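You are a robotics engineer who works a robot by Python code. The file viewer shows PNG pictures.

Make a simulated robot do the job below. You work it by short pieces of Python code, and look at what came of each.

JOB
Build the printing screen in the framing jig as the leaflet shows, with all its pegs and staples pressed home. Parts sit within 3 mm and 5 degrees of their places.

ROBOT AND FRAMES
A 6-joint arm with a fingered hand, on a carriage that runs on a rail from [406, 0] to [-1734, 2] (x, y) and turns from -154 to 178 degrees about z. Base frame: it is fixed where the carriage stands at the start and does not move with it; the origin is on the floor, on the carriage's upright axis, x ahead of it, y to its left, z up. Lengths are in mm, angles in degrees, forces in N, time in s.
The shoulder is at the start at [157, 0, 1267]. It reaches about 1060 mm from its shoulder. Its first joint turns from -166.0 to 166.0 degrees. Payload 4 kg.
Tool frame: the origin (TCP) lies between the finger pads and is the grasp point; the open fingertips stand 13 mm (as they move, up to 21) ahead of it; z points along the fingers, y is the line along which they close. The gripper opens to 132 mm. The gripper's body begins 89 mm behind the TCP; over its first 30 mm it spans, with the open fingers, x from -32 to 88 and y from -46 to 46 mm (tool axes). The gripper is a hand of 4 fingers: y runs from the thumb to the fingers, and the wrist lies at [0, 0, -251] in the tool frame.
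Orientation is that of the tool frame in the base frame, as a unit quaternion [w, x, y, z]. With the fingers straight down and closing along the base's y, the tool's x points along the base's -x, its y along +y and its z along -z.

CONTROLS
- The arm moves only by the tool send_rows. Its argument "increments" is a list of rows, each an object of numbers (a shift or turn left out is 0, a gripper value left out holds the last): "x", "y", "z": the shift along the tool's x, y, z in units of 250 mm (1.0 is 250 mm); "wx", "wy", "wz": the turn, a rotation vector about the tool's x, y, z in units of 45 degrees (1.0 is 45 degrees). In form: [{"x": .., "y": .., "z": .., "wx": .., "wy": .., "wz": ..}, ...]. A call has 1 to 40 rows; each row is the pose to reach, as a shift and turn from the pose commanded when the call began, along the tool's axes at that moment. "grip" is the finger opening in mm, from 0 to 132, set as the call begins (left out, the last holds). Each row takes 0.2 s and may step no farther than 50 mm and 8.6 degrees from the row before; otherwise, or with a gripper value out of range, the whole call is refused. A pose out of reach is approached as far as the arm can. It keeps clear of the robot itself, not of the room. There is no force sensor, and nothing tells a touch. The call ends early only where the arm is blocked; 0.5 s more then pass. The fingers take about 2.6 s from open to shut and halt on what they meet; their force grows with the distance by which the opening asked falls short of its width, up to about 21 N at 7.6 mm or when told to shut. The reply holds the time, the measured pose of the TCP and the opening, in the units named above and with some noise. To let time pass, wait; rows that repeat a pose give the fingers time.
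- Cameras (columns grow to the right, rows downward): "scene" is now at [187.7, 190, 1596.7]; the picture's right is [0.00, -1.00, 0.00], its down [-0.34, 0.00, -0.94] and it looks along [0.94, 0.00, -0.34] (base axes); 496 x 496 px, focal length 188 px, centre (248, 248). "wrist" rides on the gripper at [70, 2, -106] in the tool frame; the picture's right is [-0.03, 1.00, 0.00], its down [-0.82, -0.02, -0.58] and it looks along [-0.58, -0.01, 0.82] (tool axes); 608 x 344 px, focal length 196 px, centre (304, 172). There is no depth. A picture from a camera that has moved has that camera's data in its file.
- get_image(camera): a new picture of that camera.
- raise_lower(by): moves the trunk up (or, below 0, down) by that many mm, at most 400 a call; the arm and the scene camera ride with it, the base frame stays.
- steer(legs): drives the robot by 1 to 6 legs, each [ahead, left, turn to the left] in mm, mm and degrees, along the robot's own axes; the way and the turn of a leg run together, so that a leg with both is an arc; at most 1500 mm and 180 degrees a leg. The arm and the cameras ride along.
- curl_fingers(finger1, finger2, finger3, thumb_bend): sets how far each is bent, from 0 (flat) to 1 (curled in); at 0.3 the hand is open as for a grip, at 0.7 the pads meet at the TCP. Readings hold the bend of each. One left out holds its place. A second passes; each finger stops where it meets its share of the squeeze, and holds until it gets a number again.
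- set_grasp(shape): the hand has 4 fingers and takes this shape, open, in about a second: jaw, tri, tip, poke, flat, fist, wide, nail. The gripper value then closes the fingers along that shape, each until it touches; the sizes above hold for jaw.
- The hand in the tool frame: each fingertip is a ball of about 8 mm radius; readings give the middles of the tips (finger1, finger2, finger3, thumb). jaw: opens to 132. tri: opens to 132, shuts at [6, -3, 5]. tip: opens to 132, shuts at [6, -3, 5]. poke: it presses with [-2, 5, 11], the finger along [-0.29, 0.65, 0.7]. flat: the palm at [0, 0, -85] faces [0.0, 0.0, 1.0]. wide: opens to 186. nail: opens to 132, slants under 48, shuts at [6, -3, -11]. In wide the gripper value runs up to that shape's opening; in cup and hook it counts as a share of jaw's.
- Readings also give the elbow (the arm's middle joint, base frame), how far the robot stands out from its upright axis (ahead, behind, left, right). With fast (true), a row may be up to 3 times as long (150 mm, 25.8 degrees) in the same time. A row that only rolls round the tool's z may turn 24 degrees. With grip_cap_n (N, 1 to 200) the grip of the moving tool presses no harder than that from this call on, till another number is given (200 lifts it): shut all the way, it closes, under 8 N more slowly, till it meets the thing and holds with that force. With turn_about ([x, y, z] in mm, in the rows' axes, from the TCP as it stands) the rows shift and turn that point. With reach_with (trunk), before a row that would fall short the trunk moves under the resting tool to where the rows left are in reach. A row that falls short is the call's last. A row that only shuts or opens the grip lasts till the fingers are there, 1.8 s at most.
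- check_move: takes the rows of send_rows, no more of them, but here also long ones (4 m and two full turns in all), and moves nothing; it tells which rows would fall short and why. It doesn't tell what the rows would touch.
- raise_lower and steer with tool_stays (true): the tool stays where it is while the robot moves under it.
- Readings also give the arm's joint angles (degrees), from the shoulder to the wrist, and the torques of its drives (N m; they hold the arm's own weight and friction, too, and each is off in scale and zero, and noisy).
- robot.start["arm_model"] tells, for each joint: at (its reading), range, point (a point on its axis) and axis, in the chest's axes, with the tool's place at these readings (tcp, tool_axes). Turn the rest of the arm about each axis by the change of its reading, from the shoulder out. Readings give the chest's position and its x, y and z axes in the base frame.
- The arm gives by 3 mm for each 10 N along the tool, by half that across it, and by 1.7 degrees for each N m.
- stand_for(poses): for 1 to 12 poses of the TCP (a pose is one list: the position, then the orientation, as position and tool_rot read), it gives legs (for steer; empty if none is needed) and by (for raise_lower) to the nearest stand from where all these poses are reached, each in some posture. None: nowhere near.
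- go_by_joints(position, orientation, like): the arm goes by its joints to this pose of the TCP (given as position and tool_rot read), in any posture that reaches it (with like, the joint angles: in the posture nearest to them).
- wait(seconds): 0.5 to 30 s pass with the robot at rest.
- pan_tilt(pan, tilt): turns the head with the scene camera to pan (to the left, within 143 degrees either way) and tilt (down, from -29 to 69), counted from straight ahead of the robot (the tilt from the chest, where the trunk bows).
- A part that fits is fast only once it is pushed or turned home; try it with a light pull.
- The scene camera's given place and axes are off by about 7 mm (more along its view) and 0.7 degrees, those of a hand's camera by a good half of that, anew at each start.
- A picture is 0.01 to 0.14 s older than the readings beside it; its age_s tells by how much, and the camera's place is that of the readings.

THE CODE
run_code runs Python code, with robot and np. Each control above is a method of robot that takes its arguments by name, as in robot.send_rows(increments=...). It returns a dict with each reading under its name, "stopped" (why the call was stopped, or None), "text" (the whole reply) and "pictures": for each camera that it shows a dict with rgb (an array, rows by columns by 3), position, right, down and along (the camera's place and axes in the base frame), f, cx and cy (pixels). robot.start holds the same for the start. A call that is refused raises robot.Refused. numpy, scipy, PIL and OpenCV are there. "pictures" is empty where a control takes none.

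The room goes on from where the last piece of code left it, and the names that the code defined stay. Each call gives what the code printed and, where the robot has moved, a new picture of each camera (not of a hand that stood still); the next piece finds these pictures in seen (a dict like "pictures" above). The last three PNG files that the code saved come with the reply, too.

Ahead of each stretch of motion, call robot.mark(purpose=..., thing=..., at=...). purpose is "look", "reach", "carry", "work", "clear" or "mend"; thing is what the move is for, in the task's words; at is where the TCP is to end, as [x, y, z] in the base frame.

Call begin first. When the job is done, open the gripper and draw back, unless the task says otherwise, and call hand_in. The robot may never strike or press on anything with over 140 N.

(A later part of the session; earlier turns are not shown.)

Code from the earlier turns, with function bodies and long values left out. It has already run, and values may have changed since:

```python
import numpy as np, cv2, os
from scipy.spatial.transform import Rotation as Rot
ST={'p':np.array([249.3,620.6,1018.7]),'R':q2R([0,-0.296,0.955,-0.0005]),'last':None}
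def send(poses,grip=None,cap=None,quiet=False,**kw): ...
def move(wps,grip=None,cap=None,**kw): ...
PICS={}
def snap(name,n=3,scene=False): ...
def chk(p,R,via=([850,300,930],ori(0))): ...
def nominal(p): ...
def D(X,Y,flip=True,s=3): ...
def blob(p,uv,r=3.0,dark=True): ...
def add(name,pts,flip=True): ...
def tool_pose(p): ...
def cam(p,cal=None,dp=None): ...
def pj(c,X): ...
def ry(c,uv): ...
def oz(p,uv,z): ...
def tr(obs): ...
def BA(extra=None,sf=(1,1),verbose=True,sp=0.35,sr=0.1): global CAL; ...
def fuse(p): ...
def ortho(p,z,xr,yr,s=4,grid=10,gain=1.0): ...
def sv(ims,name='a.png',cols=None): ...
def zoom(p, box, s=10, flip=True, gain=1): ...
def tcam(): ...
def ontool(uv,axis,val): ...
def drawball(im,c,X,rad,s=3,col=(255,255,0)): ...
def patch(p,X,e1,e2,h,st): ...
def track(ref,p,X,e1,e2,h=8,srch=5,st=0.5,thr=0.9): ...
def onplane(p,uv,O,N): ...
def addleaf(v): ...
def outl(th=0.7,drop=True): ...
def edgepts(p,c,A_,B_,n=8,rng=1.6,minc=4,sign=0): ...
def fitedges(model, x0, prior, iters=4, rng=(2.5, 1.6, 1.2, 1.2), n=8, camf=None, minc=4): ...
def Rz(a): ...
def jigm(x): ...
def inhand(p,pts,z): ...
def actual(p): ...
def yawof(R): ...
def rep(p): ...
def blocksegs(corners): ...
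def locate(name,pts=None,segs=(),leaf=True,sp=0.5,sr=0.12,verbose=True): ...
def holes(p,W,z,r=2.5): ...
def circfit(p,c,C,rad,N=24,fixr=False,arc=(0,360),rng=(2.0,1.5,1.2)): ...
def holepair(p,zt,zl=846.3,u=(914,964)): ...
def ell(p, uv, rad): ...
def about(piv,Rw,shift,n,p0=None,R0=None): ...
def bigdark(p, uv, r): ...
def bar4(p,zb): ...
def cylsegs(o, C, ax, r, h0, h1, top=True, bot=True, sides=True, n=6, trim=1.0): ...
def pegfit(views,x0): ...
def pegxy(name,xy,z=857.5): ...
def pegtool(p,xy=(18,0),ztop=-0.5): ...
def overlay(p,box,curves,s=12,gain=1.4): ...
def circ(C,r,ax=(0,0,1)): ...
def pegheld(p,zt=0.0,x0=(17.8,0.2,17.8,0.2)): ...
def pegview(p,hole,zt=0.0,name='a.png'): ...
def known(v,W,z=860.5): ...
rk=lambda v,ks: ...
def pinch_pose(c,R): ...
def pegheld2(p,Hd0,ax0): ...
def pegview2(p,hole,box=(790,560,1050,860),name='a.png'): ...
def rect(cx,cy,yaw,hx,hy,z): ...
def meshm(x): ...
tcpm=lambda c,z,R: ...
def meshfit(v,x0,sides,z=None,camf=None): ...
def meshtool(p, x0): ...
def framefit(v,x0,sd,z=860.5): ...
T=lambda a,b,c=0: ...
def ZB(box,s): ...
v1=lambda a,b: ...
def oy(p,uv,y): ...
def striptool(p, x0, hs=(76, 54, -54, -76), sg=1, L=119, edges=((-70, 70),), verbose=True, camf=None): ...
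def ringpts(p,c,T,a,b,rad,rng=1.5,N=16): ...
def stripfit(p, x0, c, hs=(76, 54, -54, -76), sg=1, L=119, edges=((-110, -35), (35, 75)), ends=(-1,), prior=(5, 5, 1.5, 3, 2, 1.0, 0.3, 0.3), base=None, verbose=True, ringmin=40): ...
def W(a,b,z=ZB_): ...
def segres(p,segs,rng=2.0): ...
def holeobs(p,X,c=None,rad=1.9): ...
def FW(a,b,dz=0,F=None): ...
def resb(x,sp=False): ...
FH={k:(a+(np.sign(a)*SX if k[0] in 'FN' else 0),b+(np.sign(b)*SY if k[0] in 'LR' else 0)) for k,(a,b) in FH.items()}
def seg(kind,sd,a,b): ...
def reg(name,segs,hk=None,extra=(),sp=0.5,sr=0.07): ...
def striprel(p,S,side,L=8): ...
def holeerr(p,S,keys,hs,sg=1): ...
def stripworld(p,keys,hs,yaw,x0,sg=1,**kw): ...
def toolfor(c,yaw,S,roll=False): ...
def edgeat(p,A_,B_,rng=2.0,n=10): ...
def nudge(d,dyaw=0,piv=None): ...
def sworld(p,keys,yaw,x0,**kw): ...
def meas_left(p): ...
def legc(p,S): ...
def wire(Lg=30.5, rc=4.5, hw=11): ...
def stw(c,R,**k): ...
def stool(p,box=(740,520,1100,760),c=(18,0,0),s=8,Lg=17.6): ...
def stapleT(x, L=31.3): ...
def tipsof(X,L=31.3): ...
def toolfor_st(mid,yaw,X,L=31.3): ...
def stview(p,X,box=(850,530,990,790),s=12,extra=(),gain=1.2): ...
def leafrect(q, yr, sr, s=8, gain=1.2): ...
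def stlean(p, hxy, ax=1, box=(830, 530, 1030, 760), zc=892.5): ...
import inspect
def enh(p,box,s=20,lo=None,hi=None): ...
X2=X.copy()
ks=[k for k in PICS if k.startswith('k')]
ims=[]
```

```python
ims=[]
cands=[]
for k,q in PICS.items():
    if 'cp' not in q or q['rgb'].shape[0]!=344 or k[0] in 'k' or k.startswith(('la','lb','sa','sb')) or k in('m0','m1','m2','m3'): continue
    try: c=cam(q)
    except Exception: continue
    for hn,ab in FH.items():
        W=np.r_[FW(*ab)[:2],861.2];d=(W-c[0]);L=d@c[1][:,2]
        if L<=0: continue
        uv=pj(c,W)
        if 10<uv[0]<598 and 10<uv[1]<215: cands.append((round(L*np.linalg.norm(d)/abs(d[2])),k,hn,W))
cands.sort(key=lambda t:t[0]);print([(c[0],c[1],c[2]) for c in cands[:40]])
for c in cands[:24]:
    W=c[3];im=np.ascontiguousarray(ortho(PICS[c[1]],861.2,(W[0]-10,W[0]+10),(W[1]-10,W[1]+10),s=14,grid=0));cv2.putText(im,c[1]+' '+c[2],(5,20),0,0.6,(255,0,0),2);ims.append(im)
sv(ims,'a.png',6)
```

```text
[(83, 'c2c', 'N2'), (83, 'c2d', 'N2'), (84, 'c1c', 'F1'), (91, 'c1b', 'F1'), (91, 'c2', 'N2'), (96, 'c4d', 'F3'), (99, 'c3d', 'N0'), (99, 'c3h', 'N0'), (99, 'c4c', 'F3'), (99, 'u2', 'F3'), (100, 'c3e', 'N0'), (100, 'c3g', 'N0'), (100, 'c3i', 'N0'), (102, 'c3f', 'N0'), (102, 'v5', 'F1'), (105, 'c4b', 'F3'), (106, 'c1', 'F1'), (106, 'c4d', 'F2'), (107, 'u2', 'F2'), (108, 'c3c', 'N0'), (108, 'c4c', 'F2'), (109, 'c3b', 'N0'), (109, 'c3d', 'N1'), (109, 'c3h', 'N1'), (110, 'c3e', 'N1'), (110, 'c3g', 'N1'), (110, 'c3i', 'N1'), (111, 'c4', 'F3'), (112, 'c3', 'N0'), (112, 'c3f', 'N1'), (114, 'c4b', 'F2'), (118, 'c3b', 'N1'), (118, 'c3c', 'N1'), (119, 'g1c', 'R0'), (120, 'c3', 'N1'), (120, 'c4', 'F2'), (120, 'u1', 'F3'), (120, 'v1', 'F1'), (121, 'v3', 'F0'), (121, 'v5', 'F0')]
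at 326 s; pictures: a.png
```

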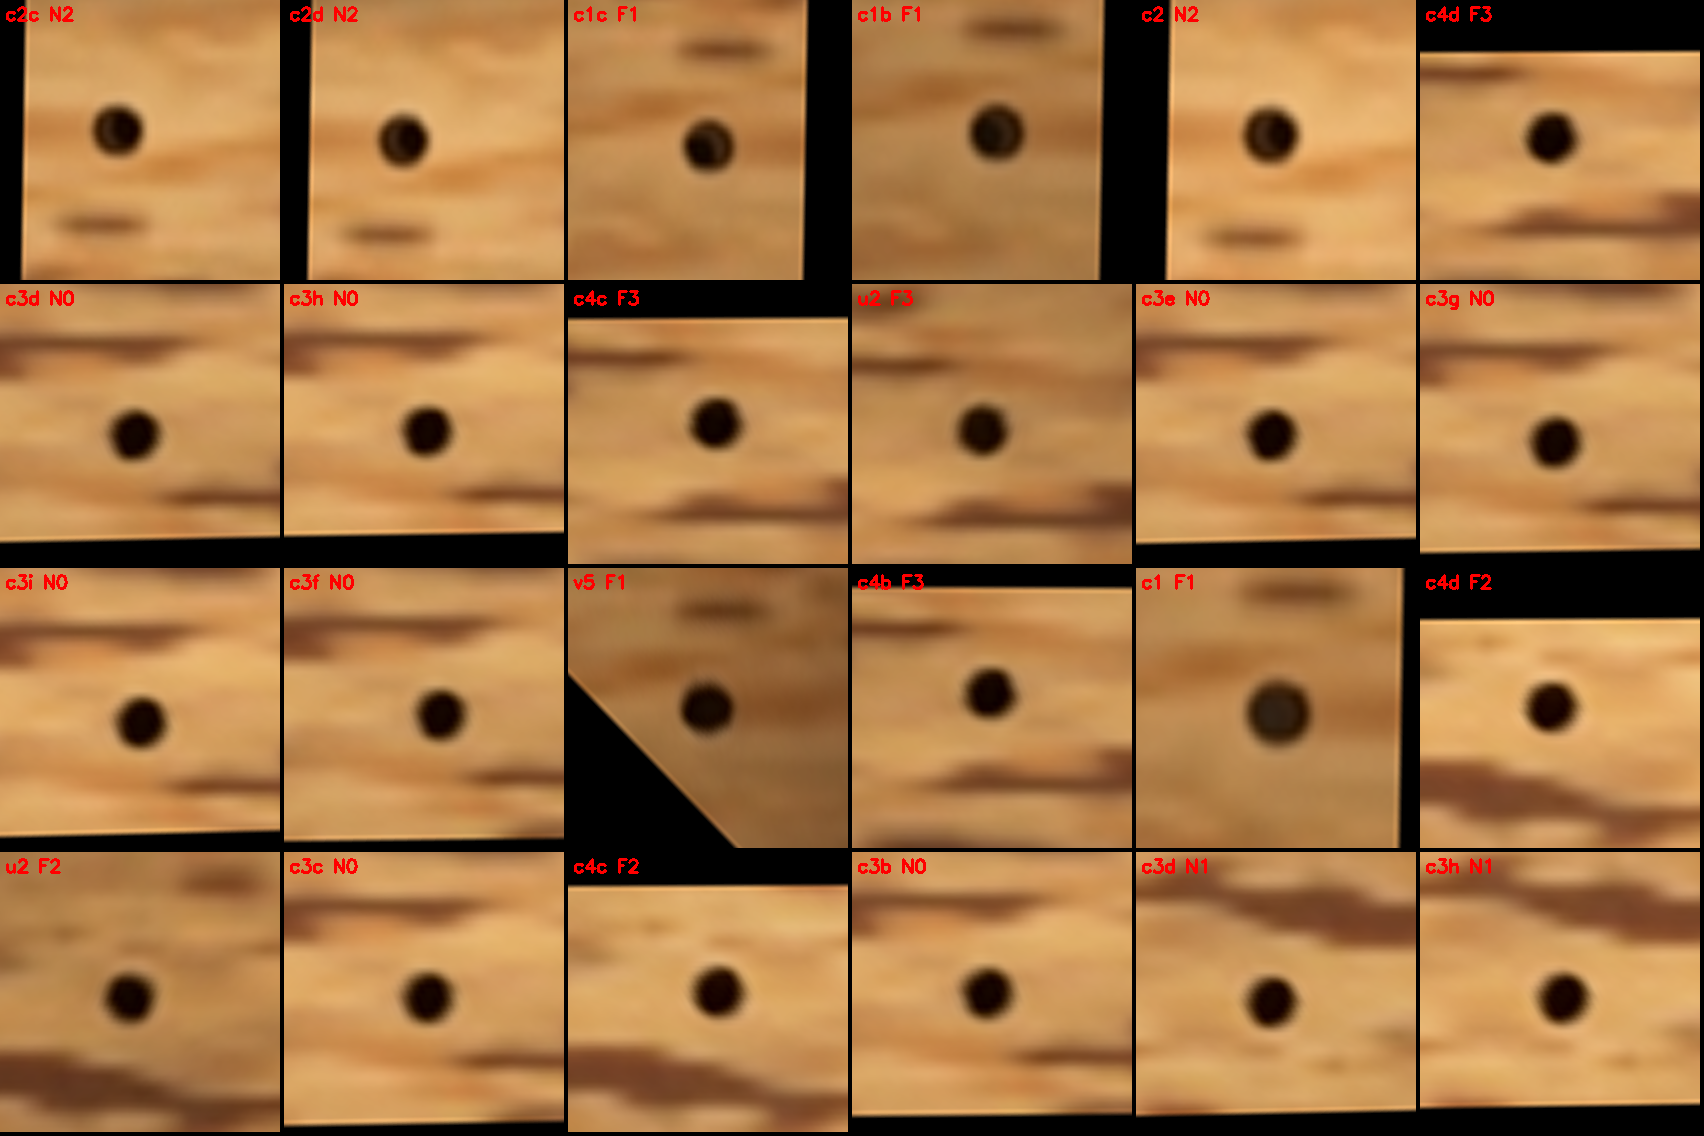

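```python
q=PICS['k10']
sv([enh(q,(870,660,970,770),20),enh(PICS['k22'],(850,660,950,770),20),enh(PICS['k14'],(870,540,1000,740),11)],'a.png',3)
ims=[enh(PICS[k],(880,660,960,760),16) for k in ['k12','k13','k15','k17','k18','k19','k20','m3']]
sv(ims,'b.png',4)
```

```text
at 326 s; pictures: b.png
```

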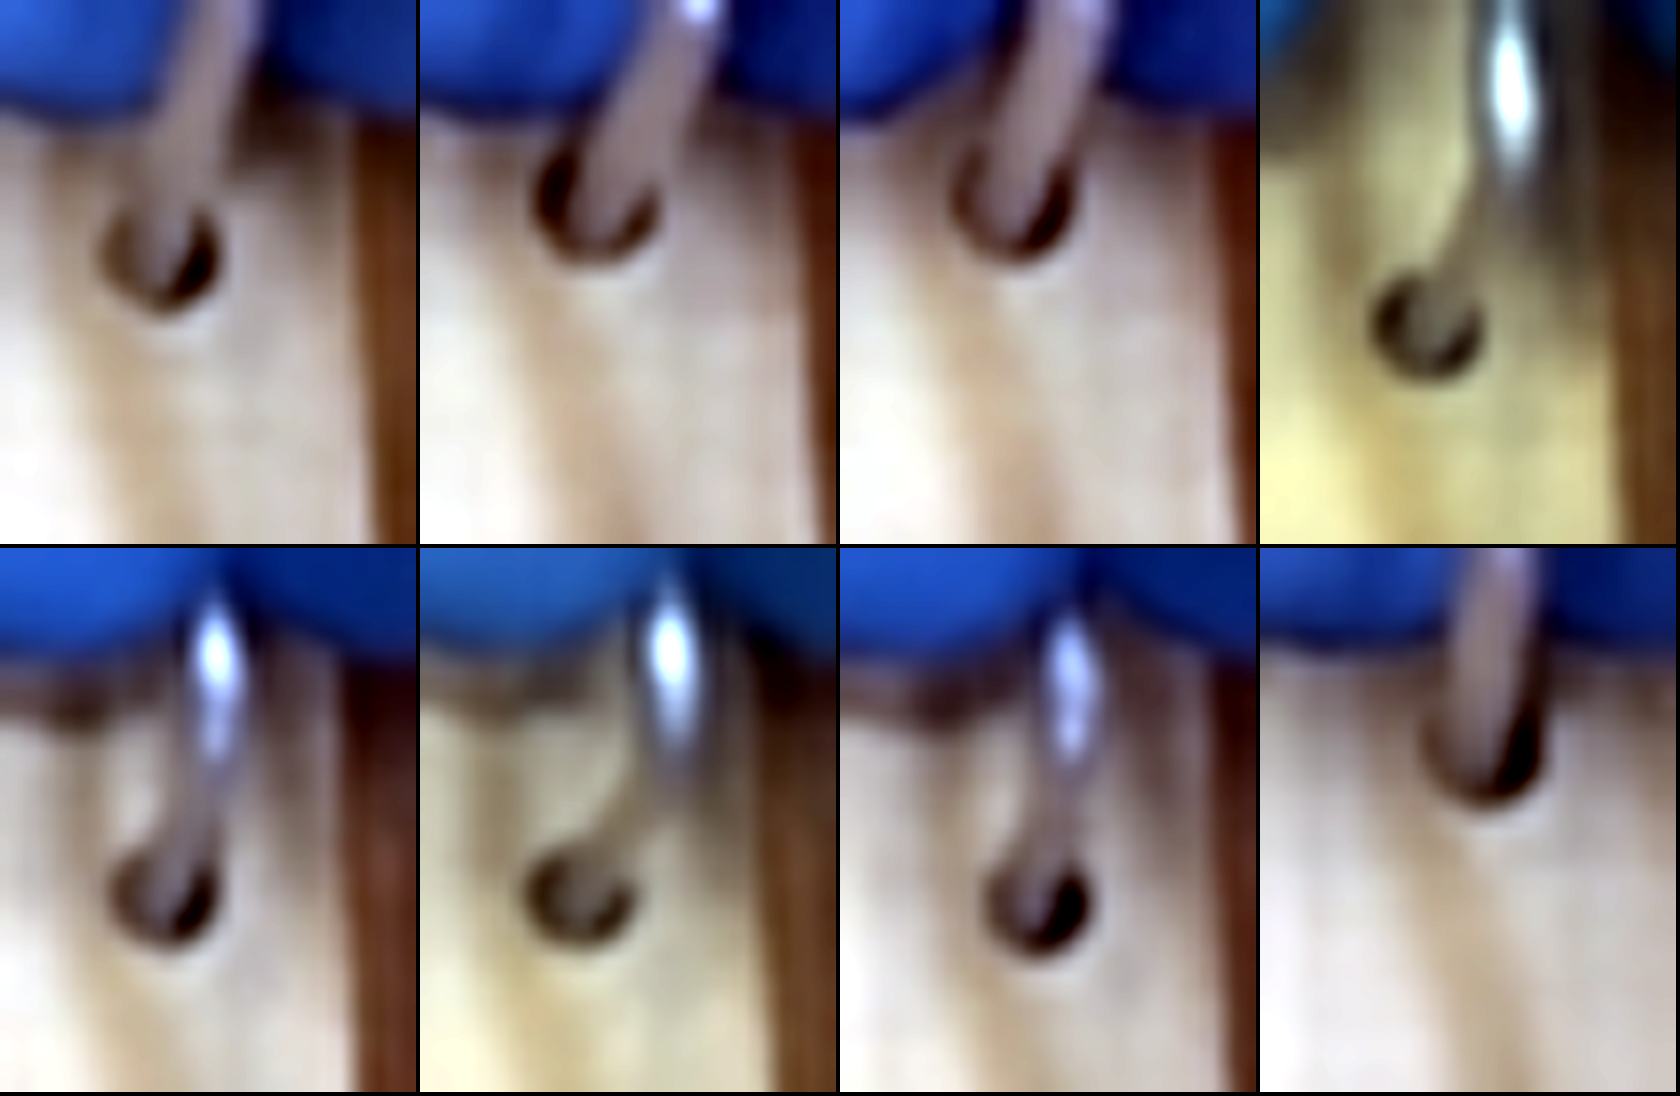

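```python
sv([enh(PICS['k10'],(870,660,970,770),18),enh(PICS['k22'],(850,660,950,770),18),enh(PICS['k14'],(870,540,1000,740),10)],'a.png',3)
```

```text
at 326 s; pictures: a.png
```

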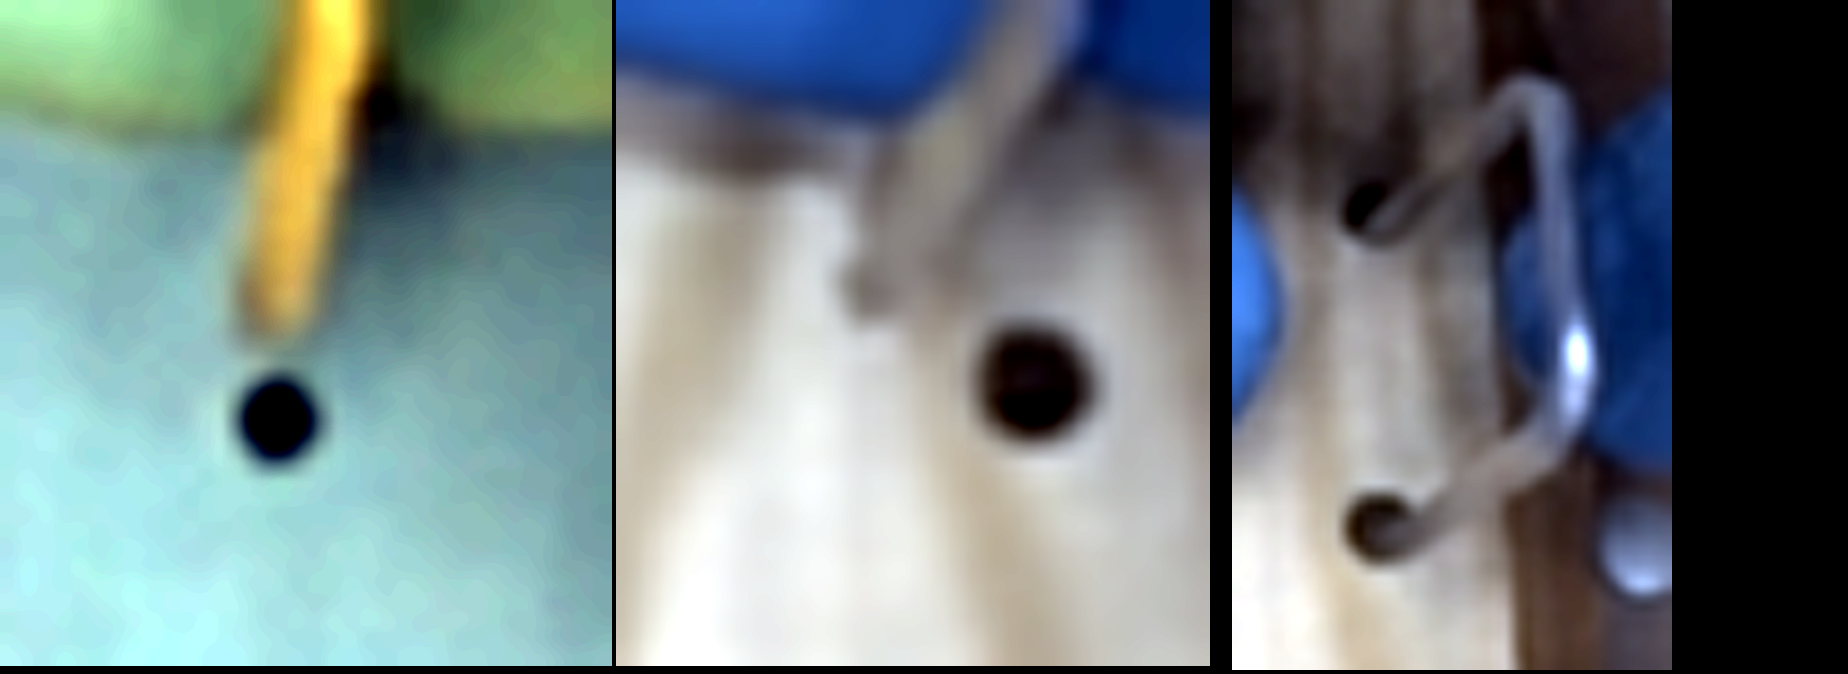

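```python
tt,RR=nudge((0.2,3.5,0))
robot.mark(purpose='mend',thing='staple',at=[float(v) for v in tt])
move([(tt,RR,2)])
p=snap('n4',5);fuse(p);rep(p)
h=circfit(p,cam(p),(825.5,209.6,870.3),2.3,fixr=True);print(h)
X3=X2.copy();X3[5]=5
t,R=actual(p);a,b=tipsof(X3);print('tips now',(t+R.apply(a)).round(2),(t+R.apply(b)).round(2),'crown',(t+R.apply(X3[:3])).round(2))
sv(stview(p,X3,box=(830,530,1030,790),s=10)+[enh(p,(880,660,980,760),16)],'b.png',3);print(ST['last']['fingertips'])
```

```text
t 327.4 cmd [855.2 215.5 886.3] err [-0.5 -0.4 -0.9] rot err [-0.23 -0.    0.04] w 0.1 stopped None
actual [855.3  214.93 885.93] rot err [-0.11 -0.02  0.06] yaw 0.36 pos err [ 0.11 -0.56 -0.37]
(array([825.39, 209.58,   2.31]), 19, 0.02)
tips now [826.49 210.06 860.85] [848.48 210.04 861.26] crown [836.91 212.83 892.22]
[[18.4, 0.8, 1.7], [-17.3, 3.9, 3.4], [-18.0, -5.2, 4.2], [18.3, -5.3, 4.4]]
at 327 s; pictures: scene, wrist
```

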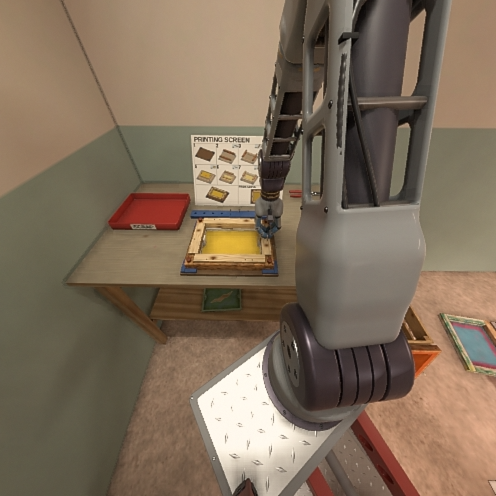

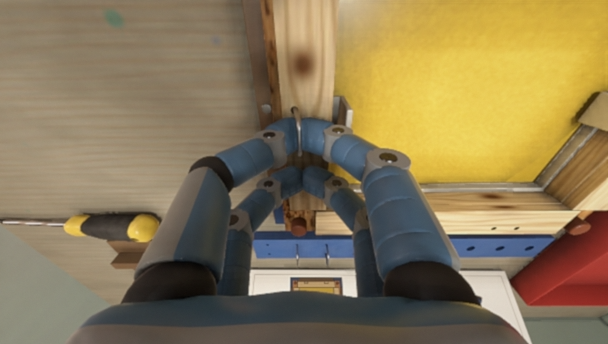

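```python
sv(stview(p,X3,box=(850,540,1010,760),s=10)+[enh(p,(880,640,1000,760),18)],'b.png',3)
```

```text
at 327 s; pictures: none, as the robot has not moved
```

```python
sv(stview(p,X3,box=(850,540,1010,760),s=10)+[enh(p,(890,640,990,760),18)],'b.png',3)
```

```text
at 327 s; pictures: b.png
```

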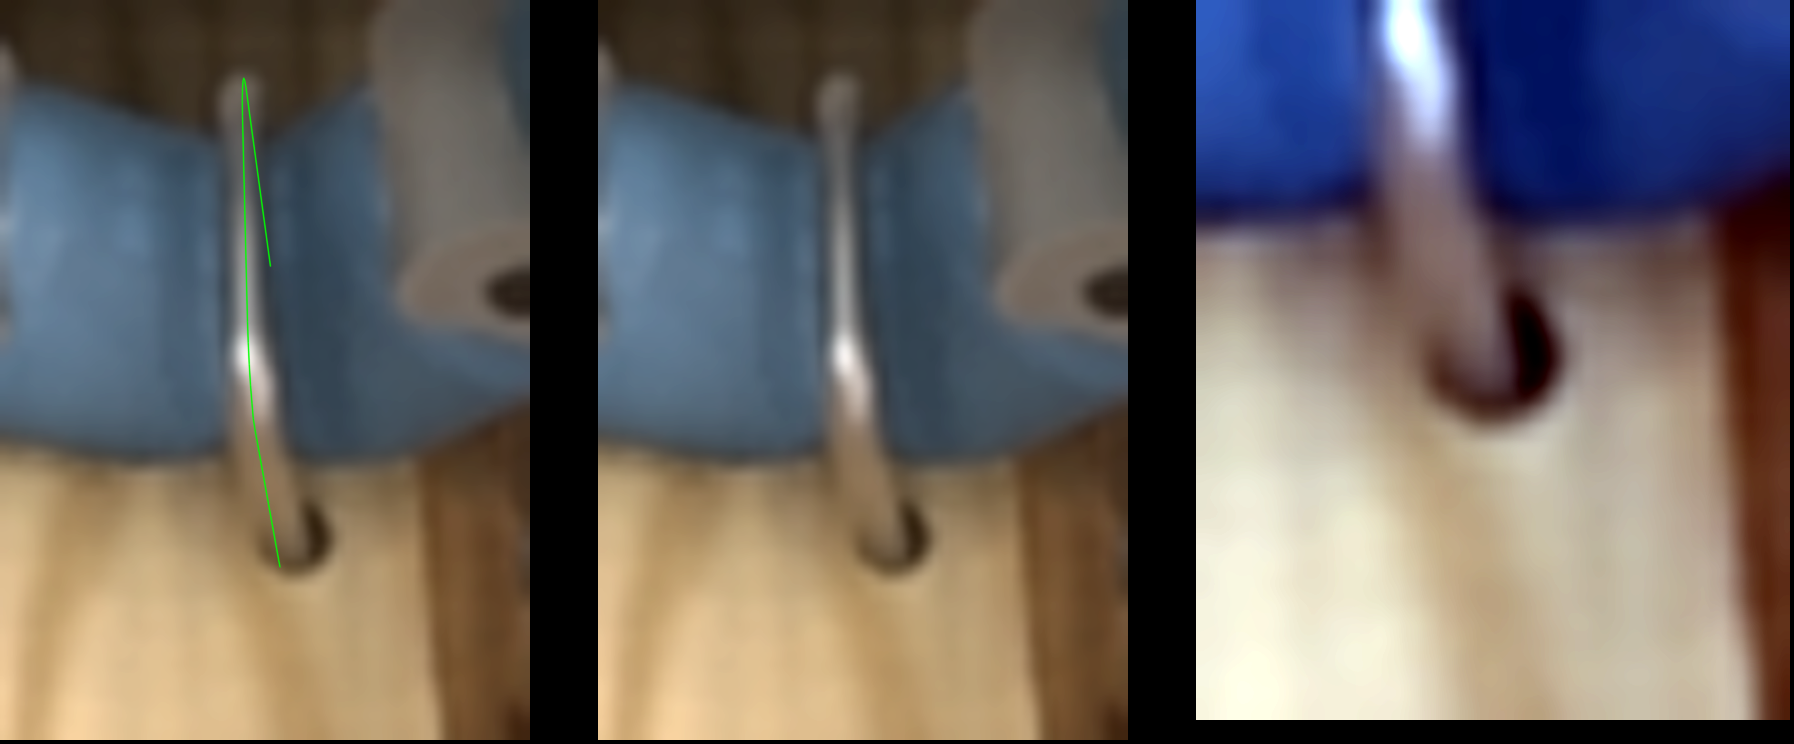

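```python
tt,RR=nudge((0,-3.3,0.3))
robot.mark(purpose='mend',thing='staple',at=[float(v) for v in tt])
p0=ST['p'].copy()
send([(p0,RR),(p0*.67+tt*.33,RR),(p0*.33+tt*.67,RR),(tt,RR)],grip=6)
p=snap('n5',5);fuse(p);rep(p)
h=circfit(p,cam(p),(825.5,209.6,870.3),2.3,fixr=True);print(h)
def stW(mid,lean,yaw=0,L=31.3):
    # staple in world: tips' midpoint, lean (deg, + = crown toward +y for yaw 0)
    W_=wire(Lg=L)[:,[1,0,2]]*[1,1,-1]+[0,0,L]
    return (Rz(yaw)*Rot.from_euler('x',-lean,degrees=True)).apply(W_)+np.array(mid,float)
bx=(830,520,1030,760)
sv([overlay(p,bx,[(cam(p),stW((h[0][0]+11,h[0][1],861.2),6),(0,255,0))],s=10,gain=1.2),zoom(p,bx,10,gain=1.2)],'b.png',2);print(ST['last']['fingertips'])
```

```text
t 328.9 cmd [855.2 212.2 886.6] err [-0.4  0.2  0.1] rot err [-0.23 -0.12  0.04] w 5.3 stopped None
actual [854.81 212.63 886.34] rot err [-0.08 -0.09  0.06] yaw 0.36 pos err [-0.37  0.43 -0.26]
(array([825.49, 210.52,   2.3 ]), 23, 0.06)
[[18.5, 10.7, 5.2], [-17.8, 9.8, 5.6], [-18.0, -11.0, 5.8], [18.3, -11.1, 4.3]]
at 329 s; pictures: scene, wrist, b.png
```

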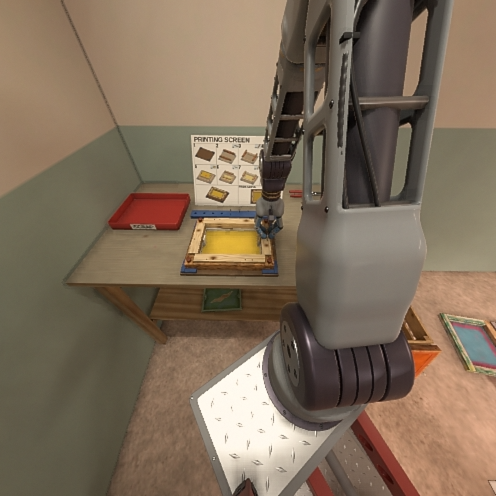

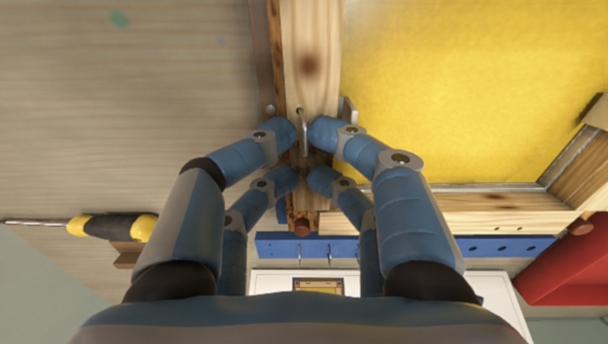

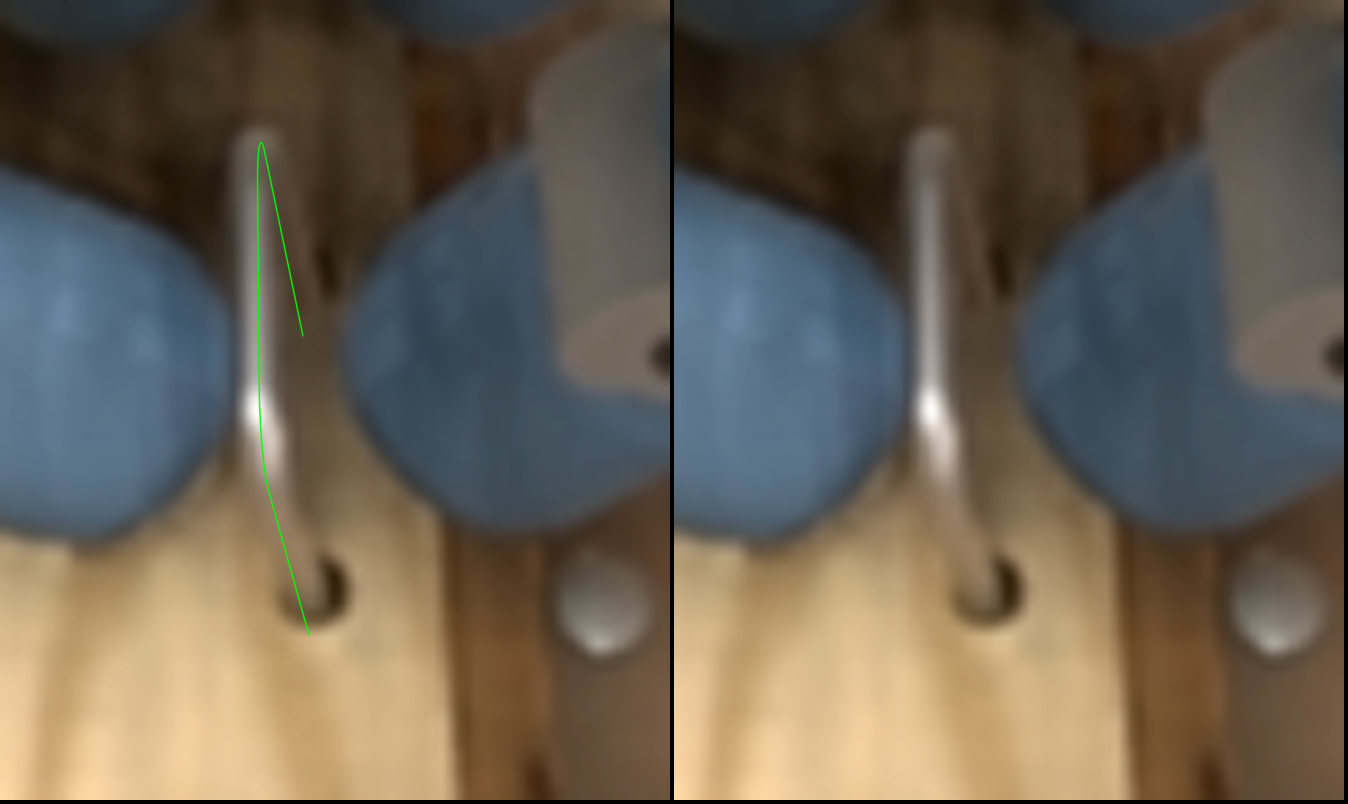

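```python
RR=ST['R'];tt=np.array([854.9,210.1,903.9])
robot.mark(purpose='mend',thing='staple',at=[float(v) for v in tt])
move([((855.0,210.3,897.5),RR,4),(tt,RR,4)])
p=snap('n6',5);fuse(p);rep(p)
h=circfit(p,cam(p),(825.5,209.6,870.3),2.3,fixr=True);print(h)
bx=(830,540,1030,780)
sv([overlay(p,bx,[(cam(p),stW((h[0][0]+11,h[0][1],861.2),2),(0,255,0))],s=10,gain=1.2),zoom(p,bx,10,gain=1.2)],'b.png',2);print(ST['last']['fingertips'])
```

```text
t 330.4 cmd [854.9 210.1 903.9] err [-0.9 -0.6 -1.5] rot err [-0.23 -0.12  0.04] w 5.3 stopped None
actual [854.23 209.84 902.7 ] rot err [-0.11 -0.1   0.01] yaw 0.31 pos err [-0.67 -0.26 -1.2 ]
(array([825.12, 209.67,   2.3 ]), 24, 0.08)
[[18.5, 10.7, 5.2], [-17.8, 9.8, 5.6], [-18.0, -11.0, 5.8], [18.3, -11.1, 4.3]]
at 330 s; pictures: scene, wrist, b.png
```

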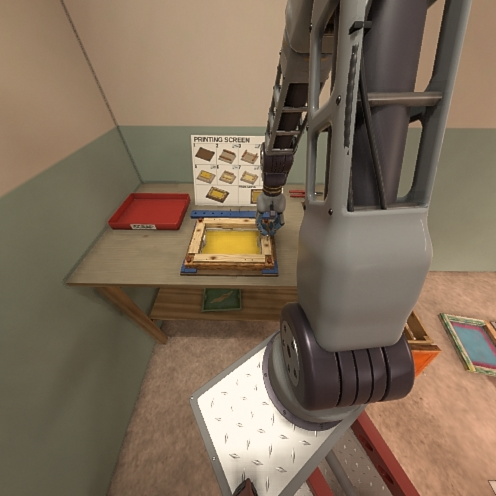

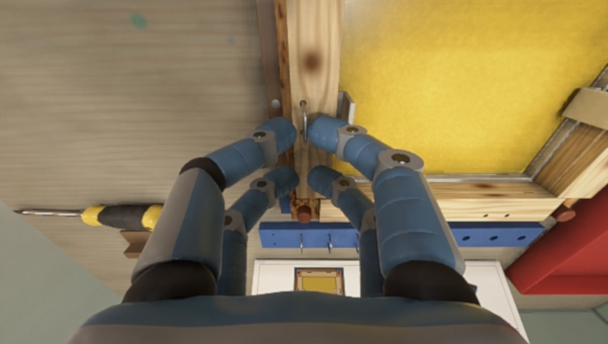

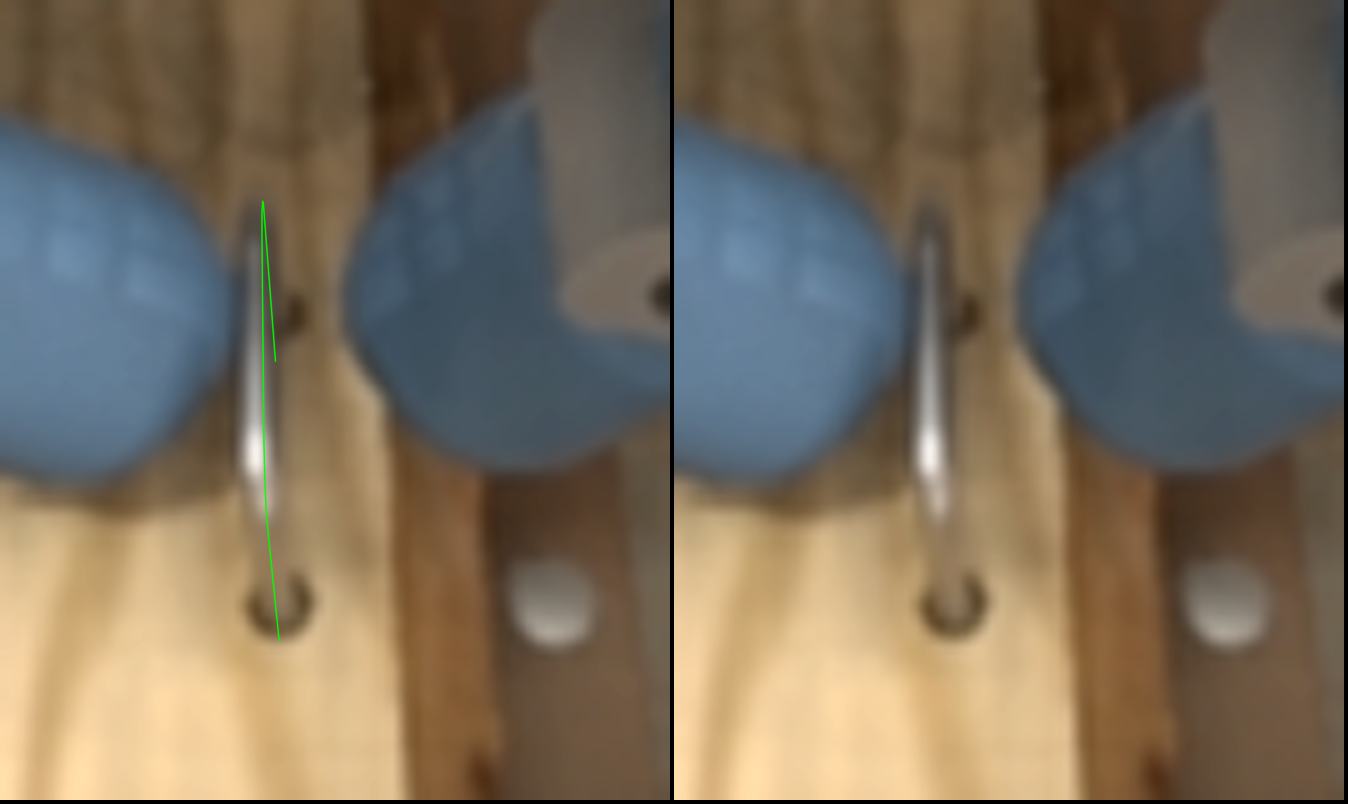

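```python
RR=ST['R'];tt=np.array([855.0,211.5,903.9])
robot.mark(purpose='work',thing='staple',at=[855.0,211.5,900.0])
send([(tt,RR)]*3,grip=0,cap=200)
send([(tt+[0,0,-2],RR),(tt+[0,0,-4],RR)])
p=snap('n7',5);fuse(p);rep(p)
stlean(p,(825.5,209.6))
h=circfit(p,cam(p),(825.5,209.6,870.3),2.3,fixr=True);print(h)
bx=(830,540,1030,780)
sv([overlay(p,bx,[(cam(p),stW((h[0][0]+11,h[0][1],861.2),0),(0,255,0))],s=10,gain=1.2),zoom(p,bx,10,gain=1.2)],'b.png',2);print(ST['last']['fingertips'],ST['last']['joint torques'])
```

```text
t 331.5 cmd [855.  211.5 903.9] err [-0.7 -1.1 -0.4] rot err [-0.23 -0.    0.04] w 0.3 stopped None
t 332.2 cmd [855.  211.5 899.9] err [ 0.6  0.1 -0.3] rot err [-0.23 -0.    0.04] w 0.5 stopped None
actual [855.17 211.26 900.43] rot err [-0.1   0.02  0.02] yaw 0.32 pos err [ 0.17 -0.24  0.53]
hole [825.39 209.88] highlight [827.33 210.07] lean mm 0.19
(array([825.39, 209.88,   2.3 ]), 24, 0.01)
[[18.4, 2.6, 3.2], [-18.8, 5.4, 3.5], [-18.1, -4.5, 4.1], [17.9, -2.9, 2.7]] [-1.52, -23.16, 0.57, -6.06, -0.21, 0.22, 0.15]
at 332 s; pictures: scene, wrist, b.png
```

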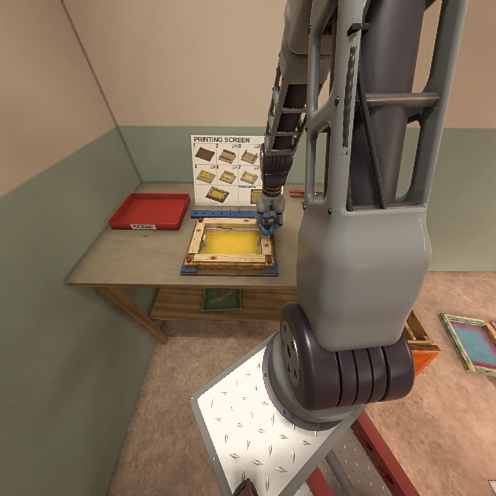

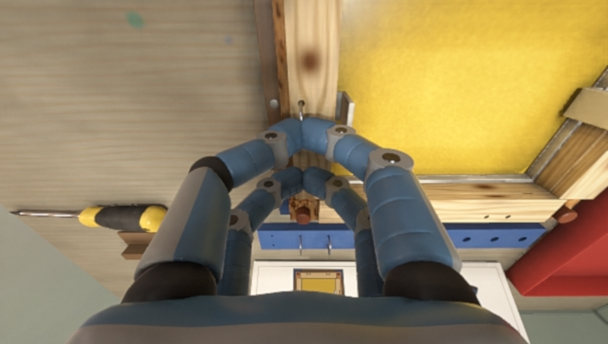

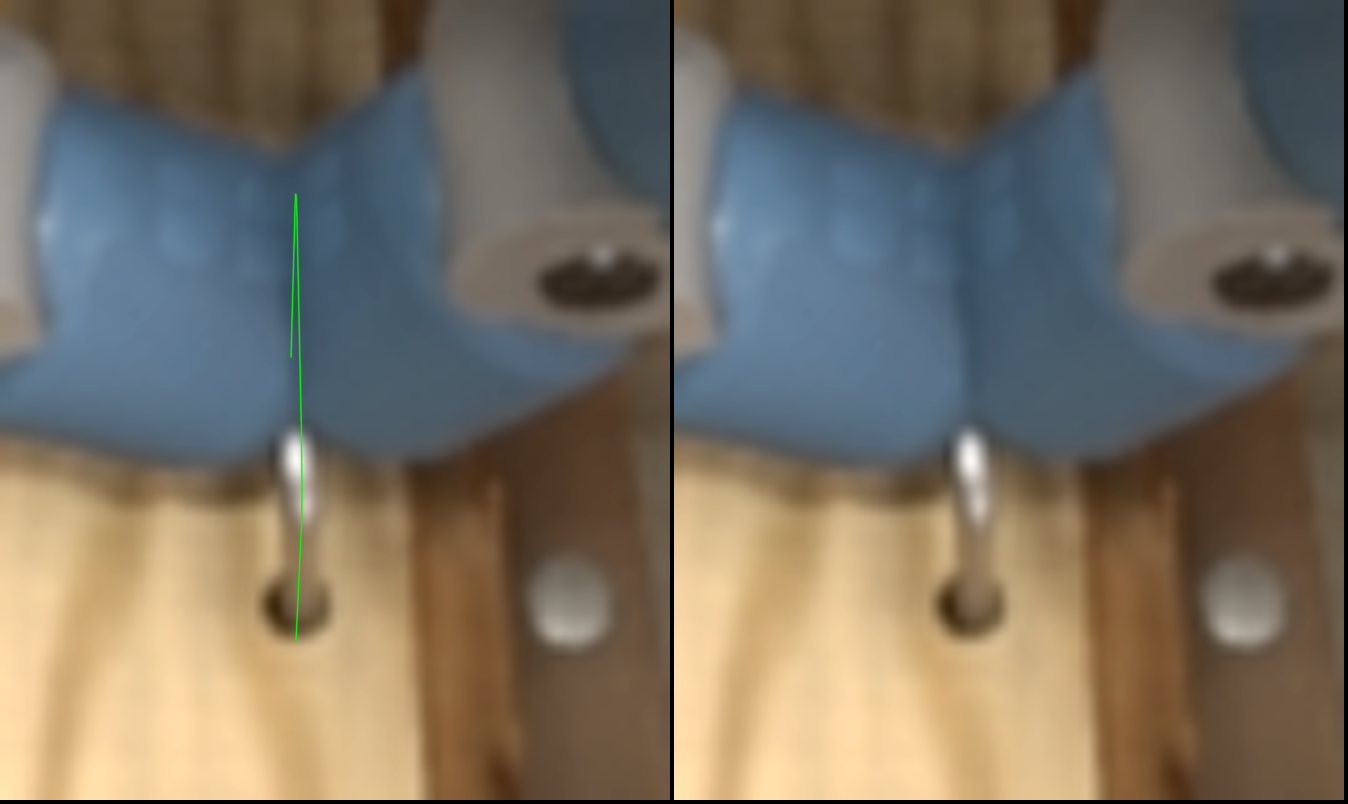

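```python
def pstep(z,name=None,n=2,dxy=(0,0)):
    p0=ST['p'].copy();t=np.array([p0[0]+dxy[0],p0[1]+dxy[1],z]);r=send([(p0+(t-p0)*k/n,ST['R']) for k in range(1,n+1)],quiet=True)
    print('cmd',t.round(1),'pos',r['position'],'over',round(r['position'][2]-z,1),'tq',r['joint torques'][1],r['joint torques'][3],'tips',r['fingertips'][0],r['fingertips'][3])
    if name: p=snap(name,4);fuse(p);return p
robot.mark(purpose='work',thing='staple',at=[855.0,211.5,895.0])
p=pstep(895,'n8');rep(p);stlean(p,(825.5,209.6),zc=887)
h=circfit(p,cam(p),(825.5,209.6,870.3),2.3,fixr=True);print(h)
sv([overlay(p,bx,[(cam(p),stW((h[0][0]+11,h[0][1],861.2-6),0),(0,255,0))],s=10,gain=1.2),zoom(p,bx,10,gain=1.2)],'b.png',2)
```

```text
cmd [855.  211.5 895. ] pos [855.0, 211.4, 899.1] over 4.1 tq -17.37 -3.81 tips [18.4, 2.6, 3.2] [17.9, -2.9, 2.7]
actual [855.13 210.77 899.35] rot err [0.01 0.1  0.04] yaw 0.34 pos err [ 0.13 -0.73  4.35]
hole [825.5 209.8] highlight [829.18 209.52] lean mm -0.28
(array([825.5, 209.8,   2.3]), 24, 0.07)
at 333 s; pictures: scene, wrist, b.png
```

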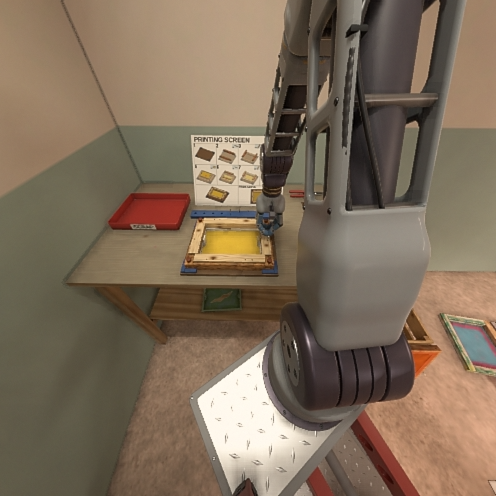

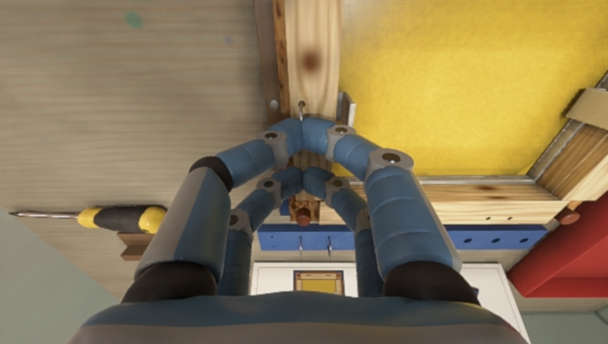

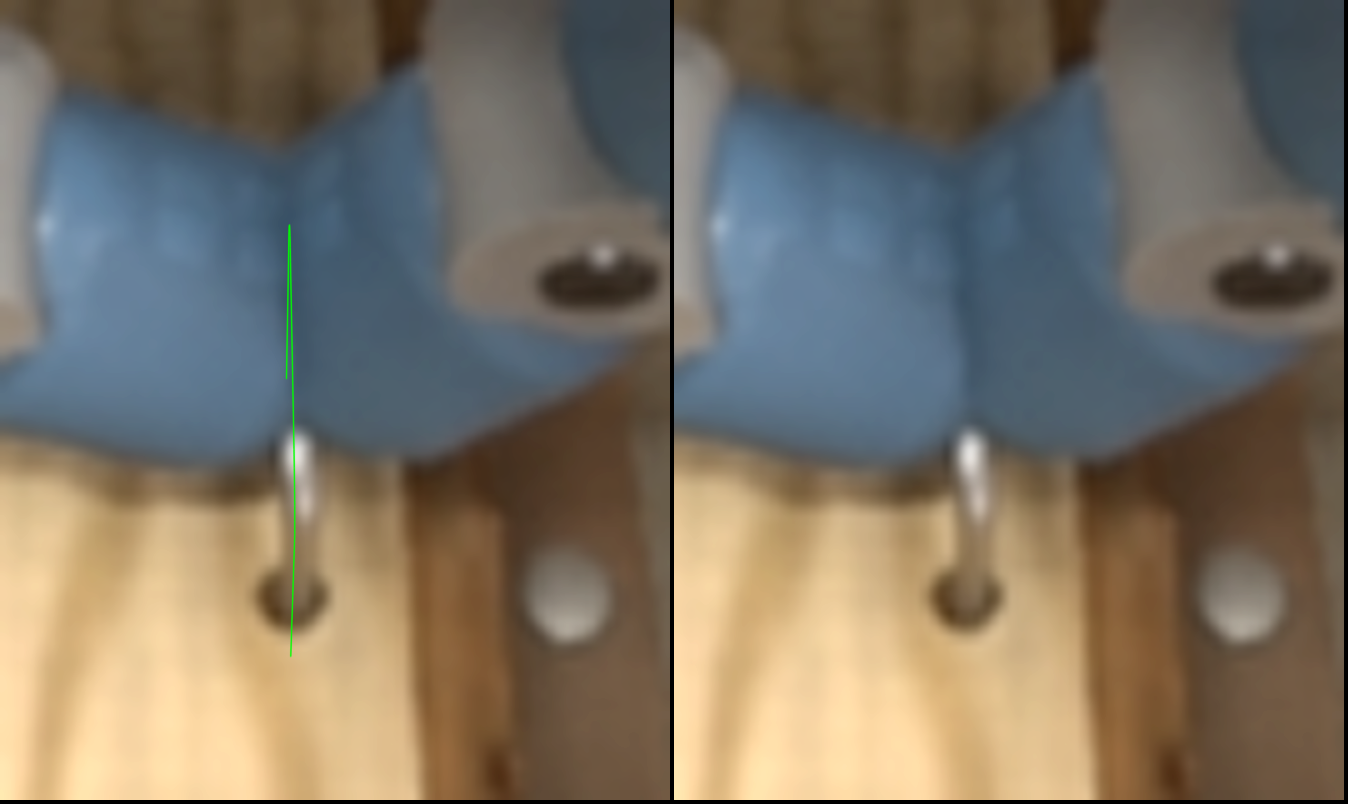

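```python
p=pstep(890.5,'n9',dxy=(0,0.3));rep(p);stlean(p,(825.5,209.6),zc=887)
h=circfit(p,cam(p),(825.5,209.6,870.3),2.3,fixr=True);print(h)
sv([overlay(p,bx,[(cam(p),stW((h[0][0]+11,h[0][1],861.2-6),0),(0,255,0))],s=10,gain=1.2),zoom(p,bx,10,gain=1.2)],'b.png',2)
```

```text
cmd [855.  211.8 890.5] pos [854.0, 210.0, 895.2] over 4.7 tq -18.01 -3.44 tips [18.4, 2.6, 3.2] [17.9, -2.9, 2.7]
actual [854.59 210.05 895.01] rot err [-0.    0.29  0.08] yaw 0.38 pos err [-0.41 -1.75  4.51]
hole [825.06 209.18] highlight [827.08 208.86] lean mm -0.32
(array([825.06, 209.18,   2.31]), 23, 0.09)
at 334 s; pictures: scene, wrist, b.png
```

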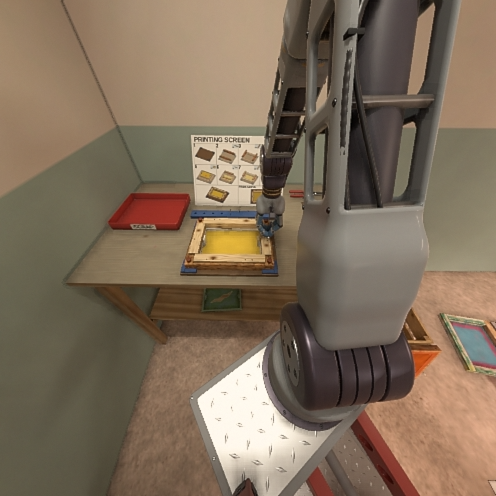

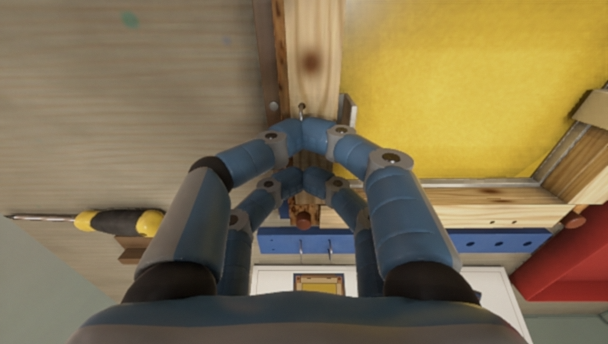

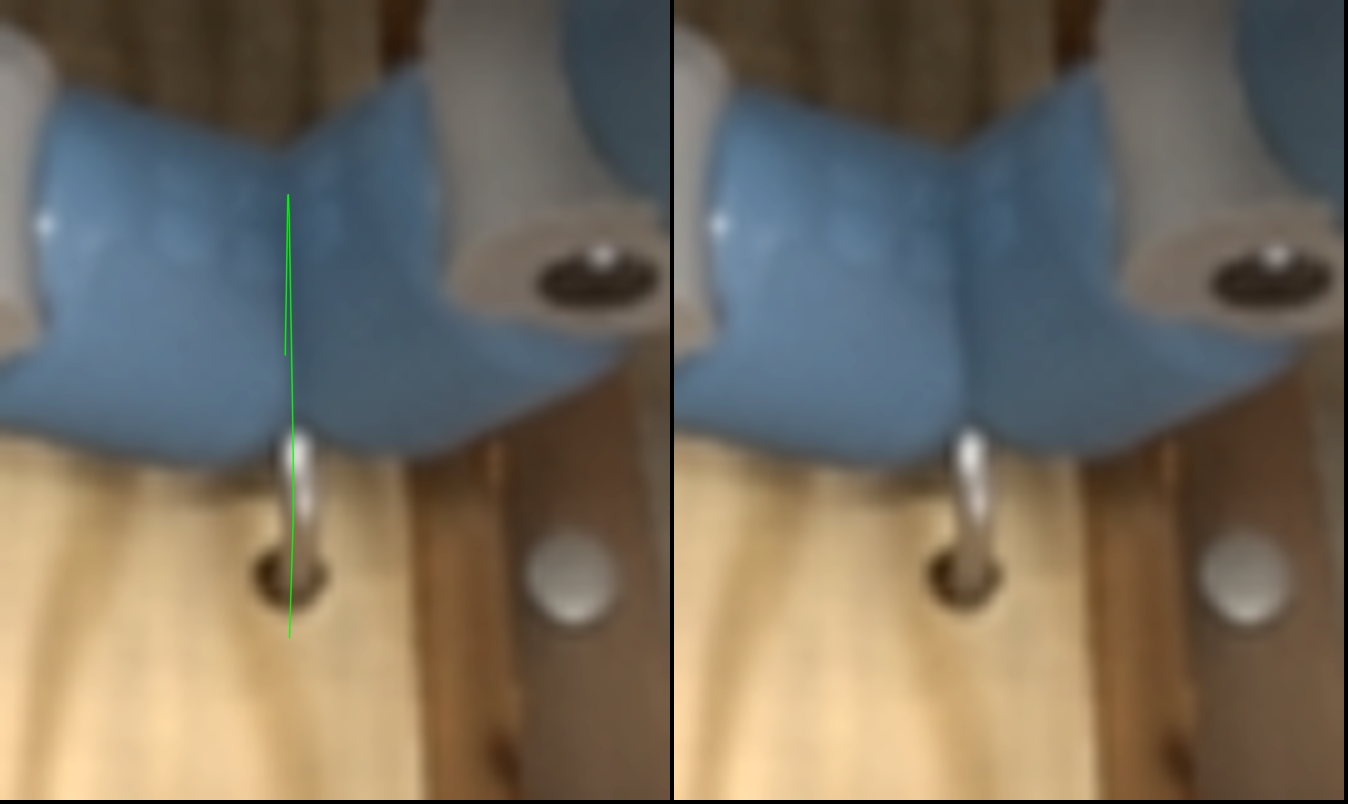

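```python
p=pstep(886.0,'n10',dxy=(0,0.3));rep(p);stlean(p,(825.5,209.6),zc=883.5)
h=circfit(p,cam(p),(825.5,209.6,870.3),2.3,fixr=True);print(h)
sv([overlay(p,bx,[(cam(p),stW((h[0][0]+11,h[0][1],861.2-9),0),(0,255,0))],s=10,gain=1.2),zoom(p,bx,10,gain=1.2)],'b.png',2)
```

```text
cmd [855.  212.1 886. ] pos [854.5, 210.8, 892.8] over 6.8 tq -13.83 -1.66 tips [18.2, 2.8, 2.1] [17.6, -2.3, 1.8]
actual [854.23 210.4  892.11] rot err [-0.02  0.29  0.06] yaw 0.36 pos err [-0.77 -1.7   6.11]
hole [824.19 208.99] highlight [826.67 208.74] lean mm -0.25
(array([824.19, 208.99,   2.3 ]), 24, 0.04)
at 334 s; pictures: scene, wrist, b.png
```

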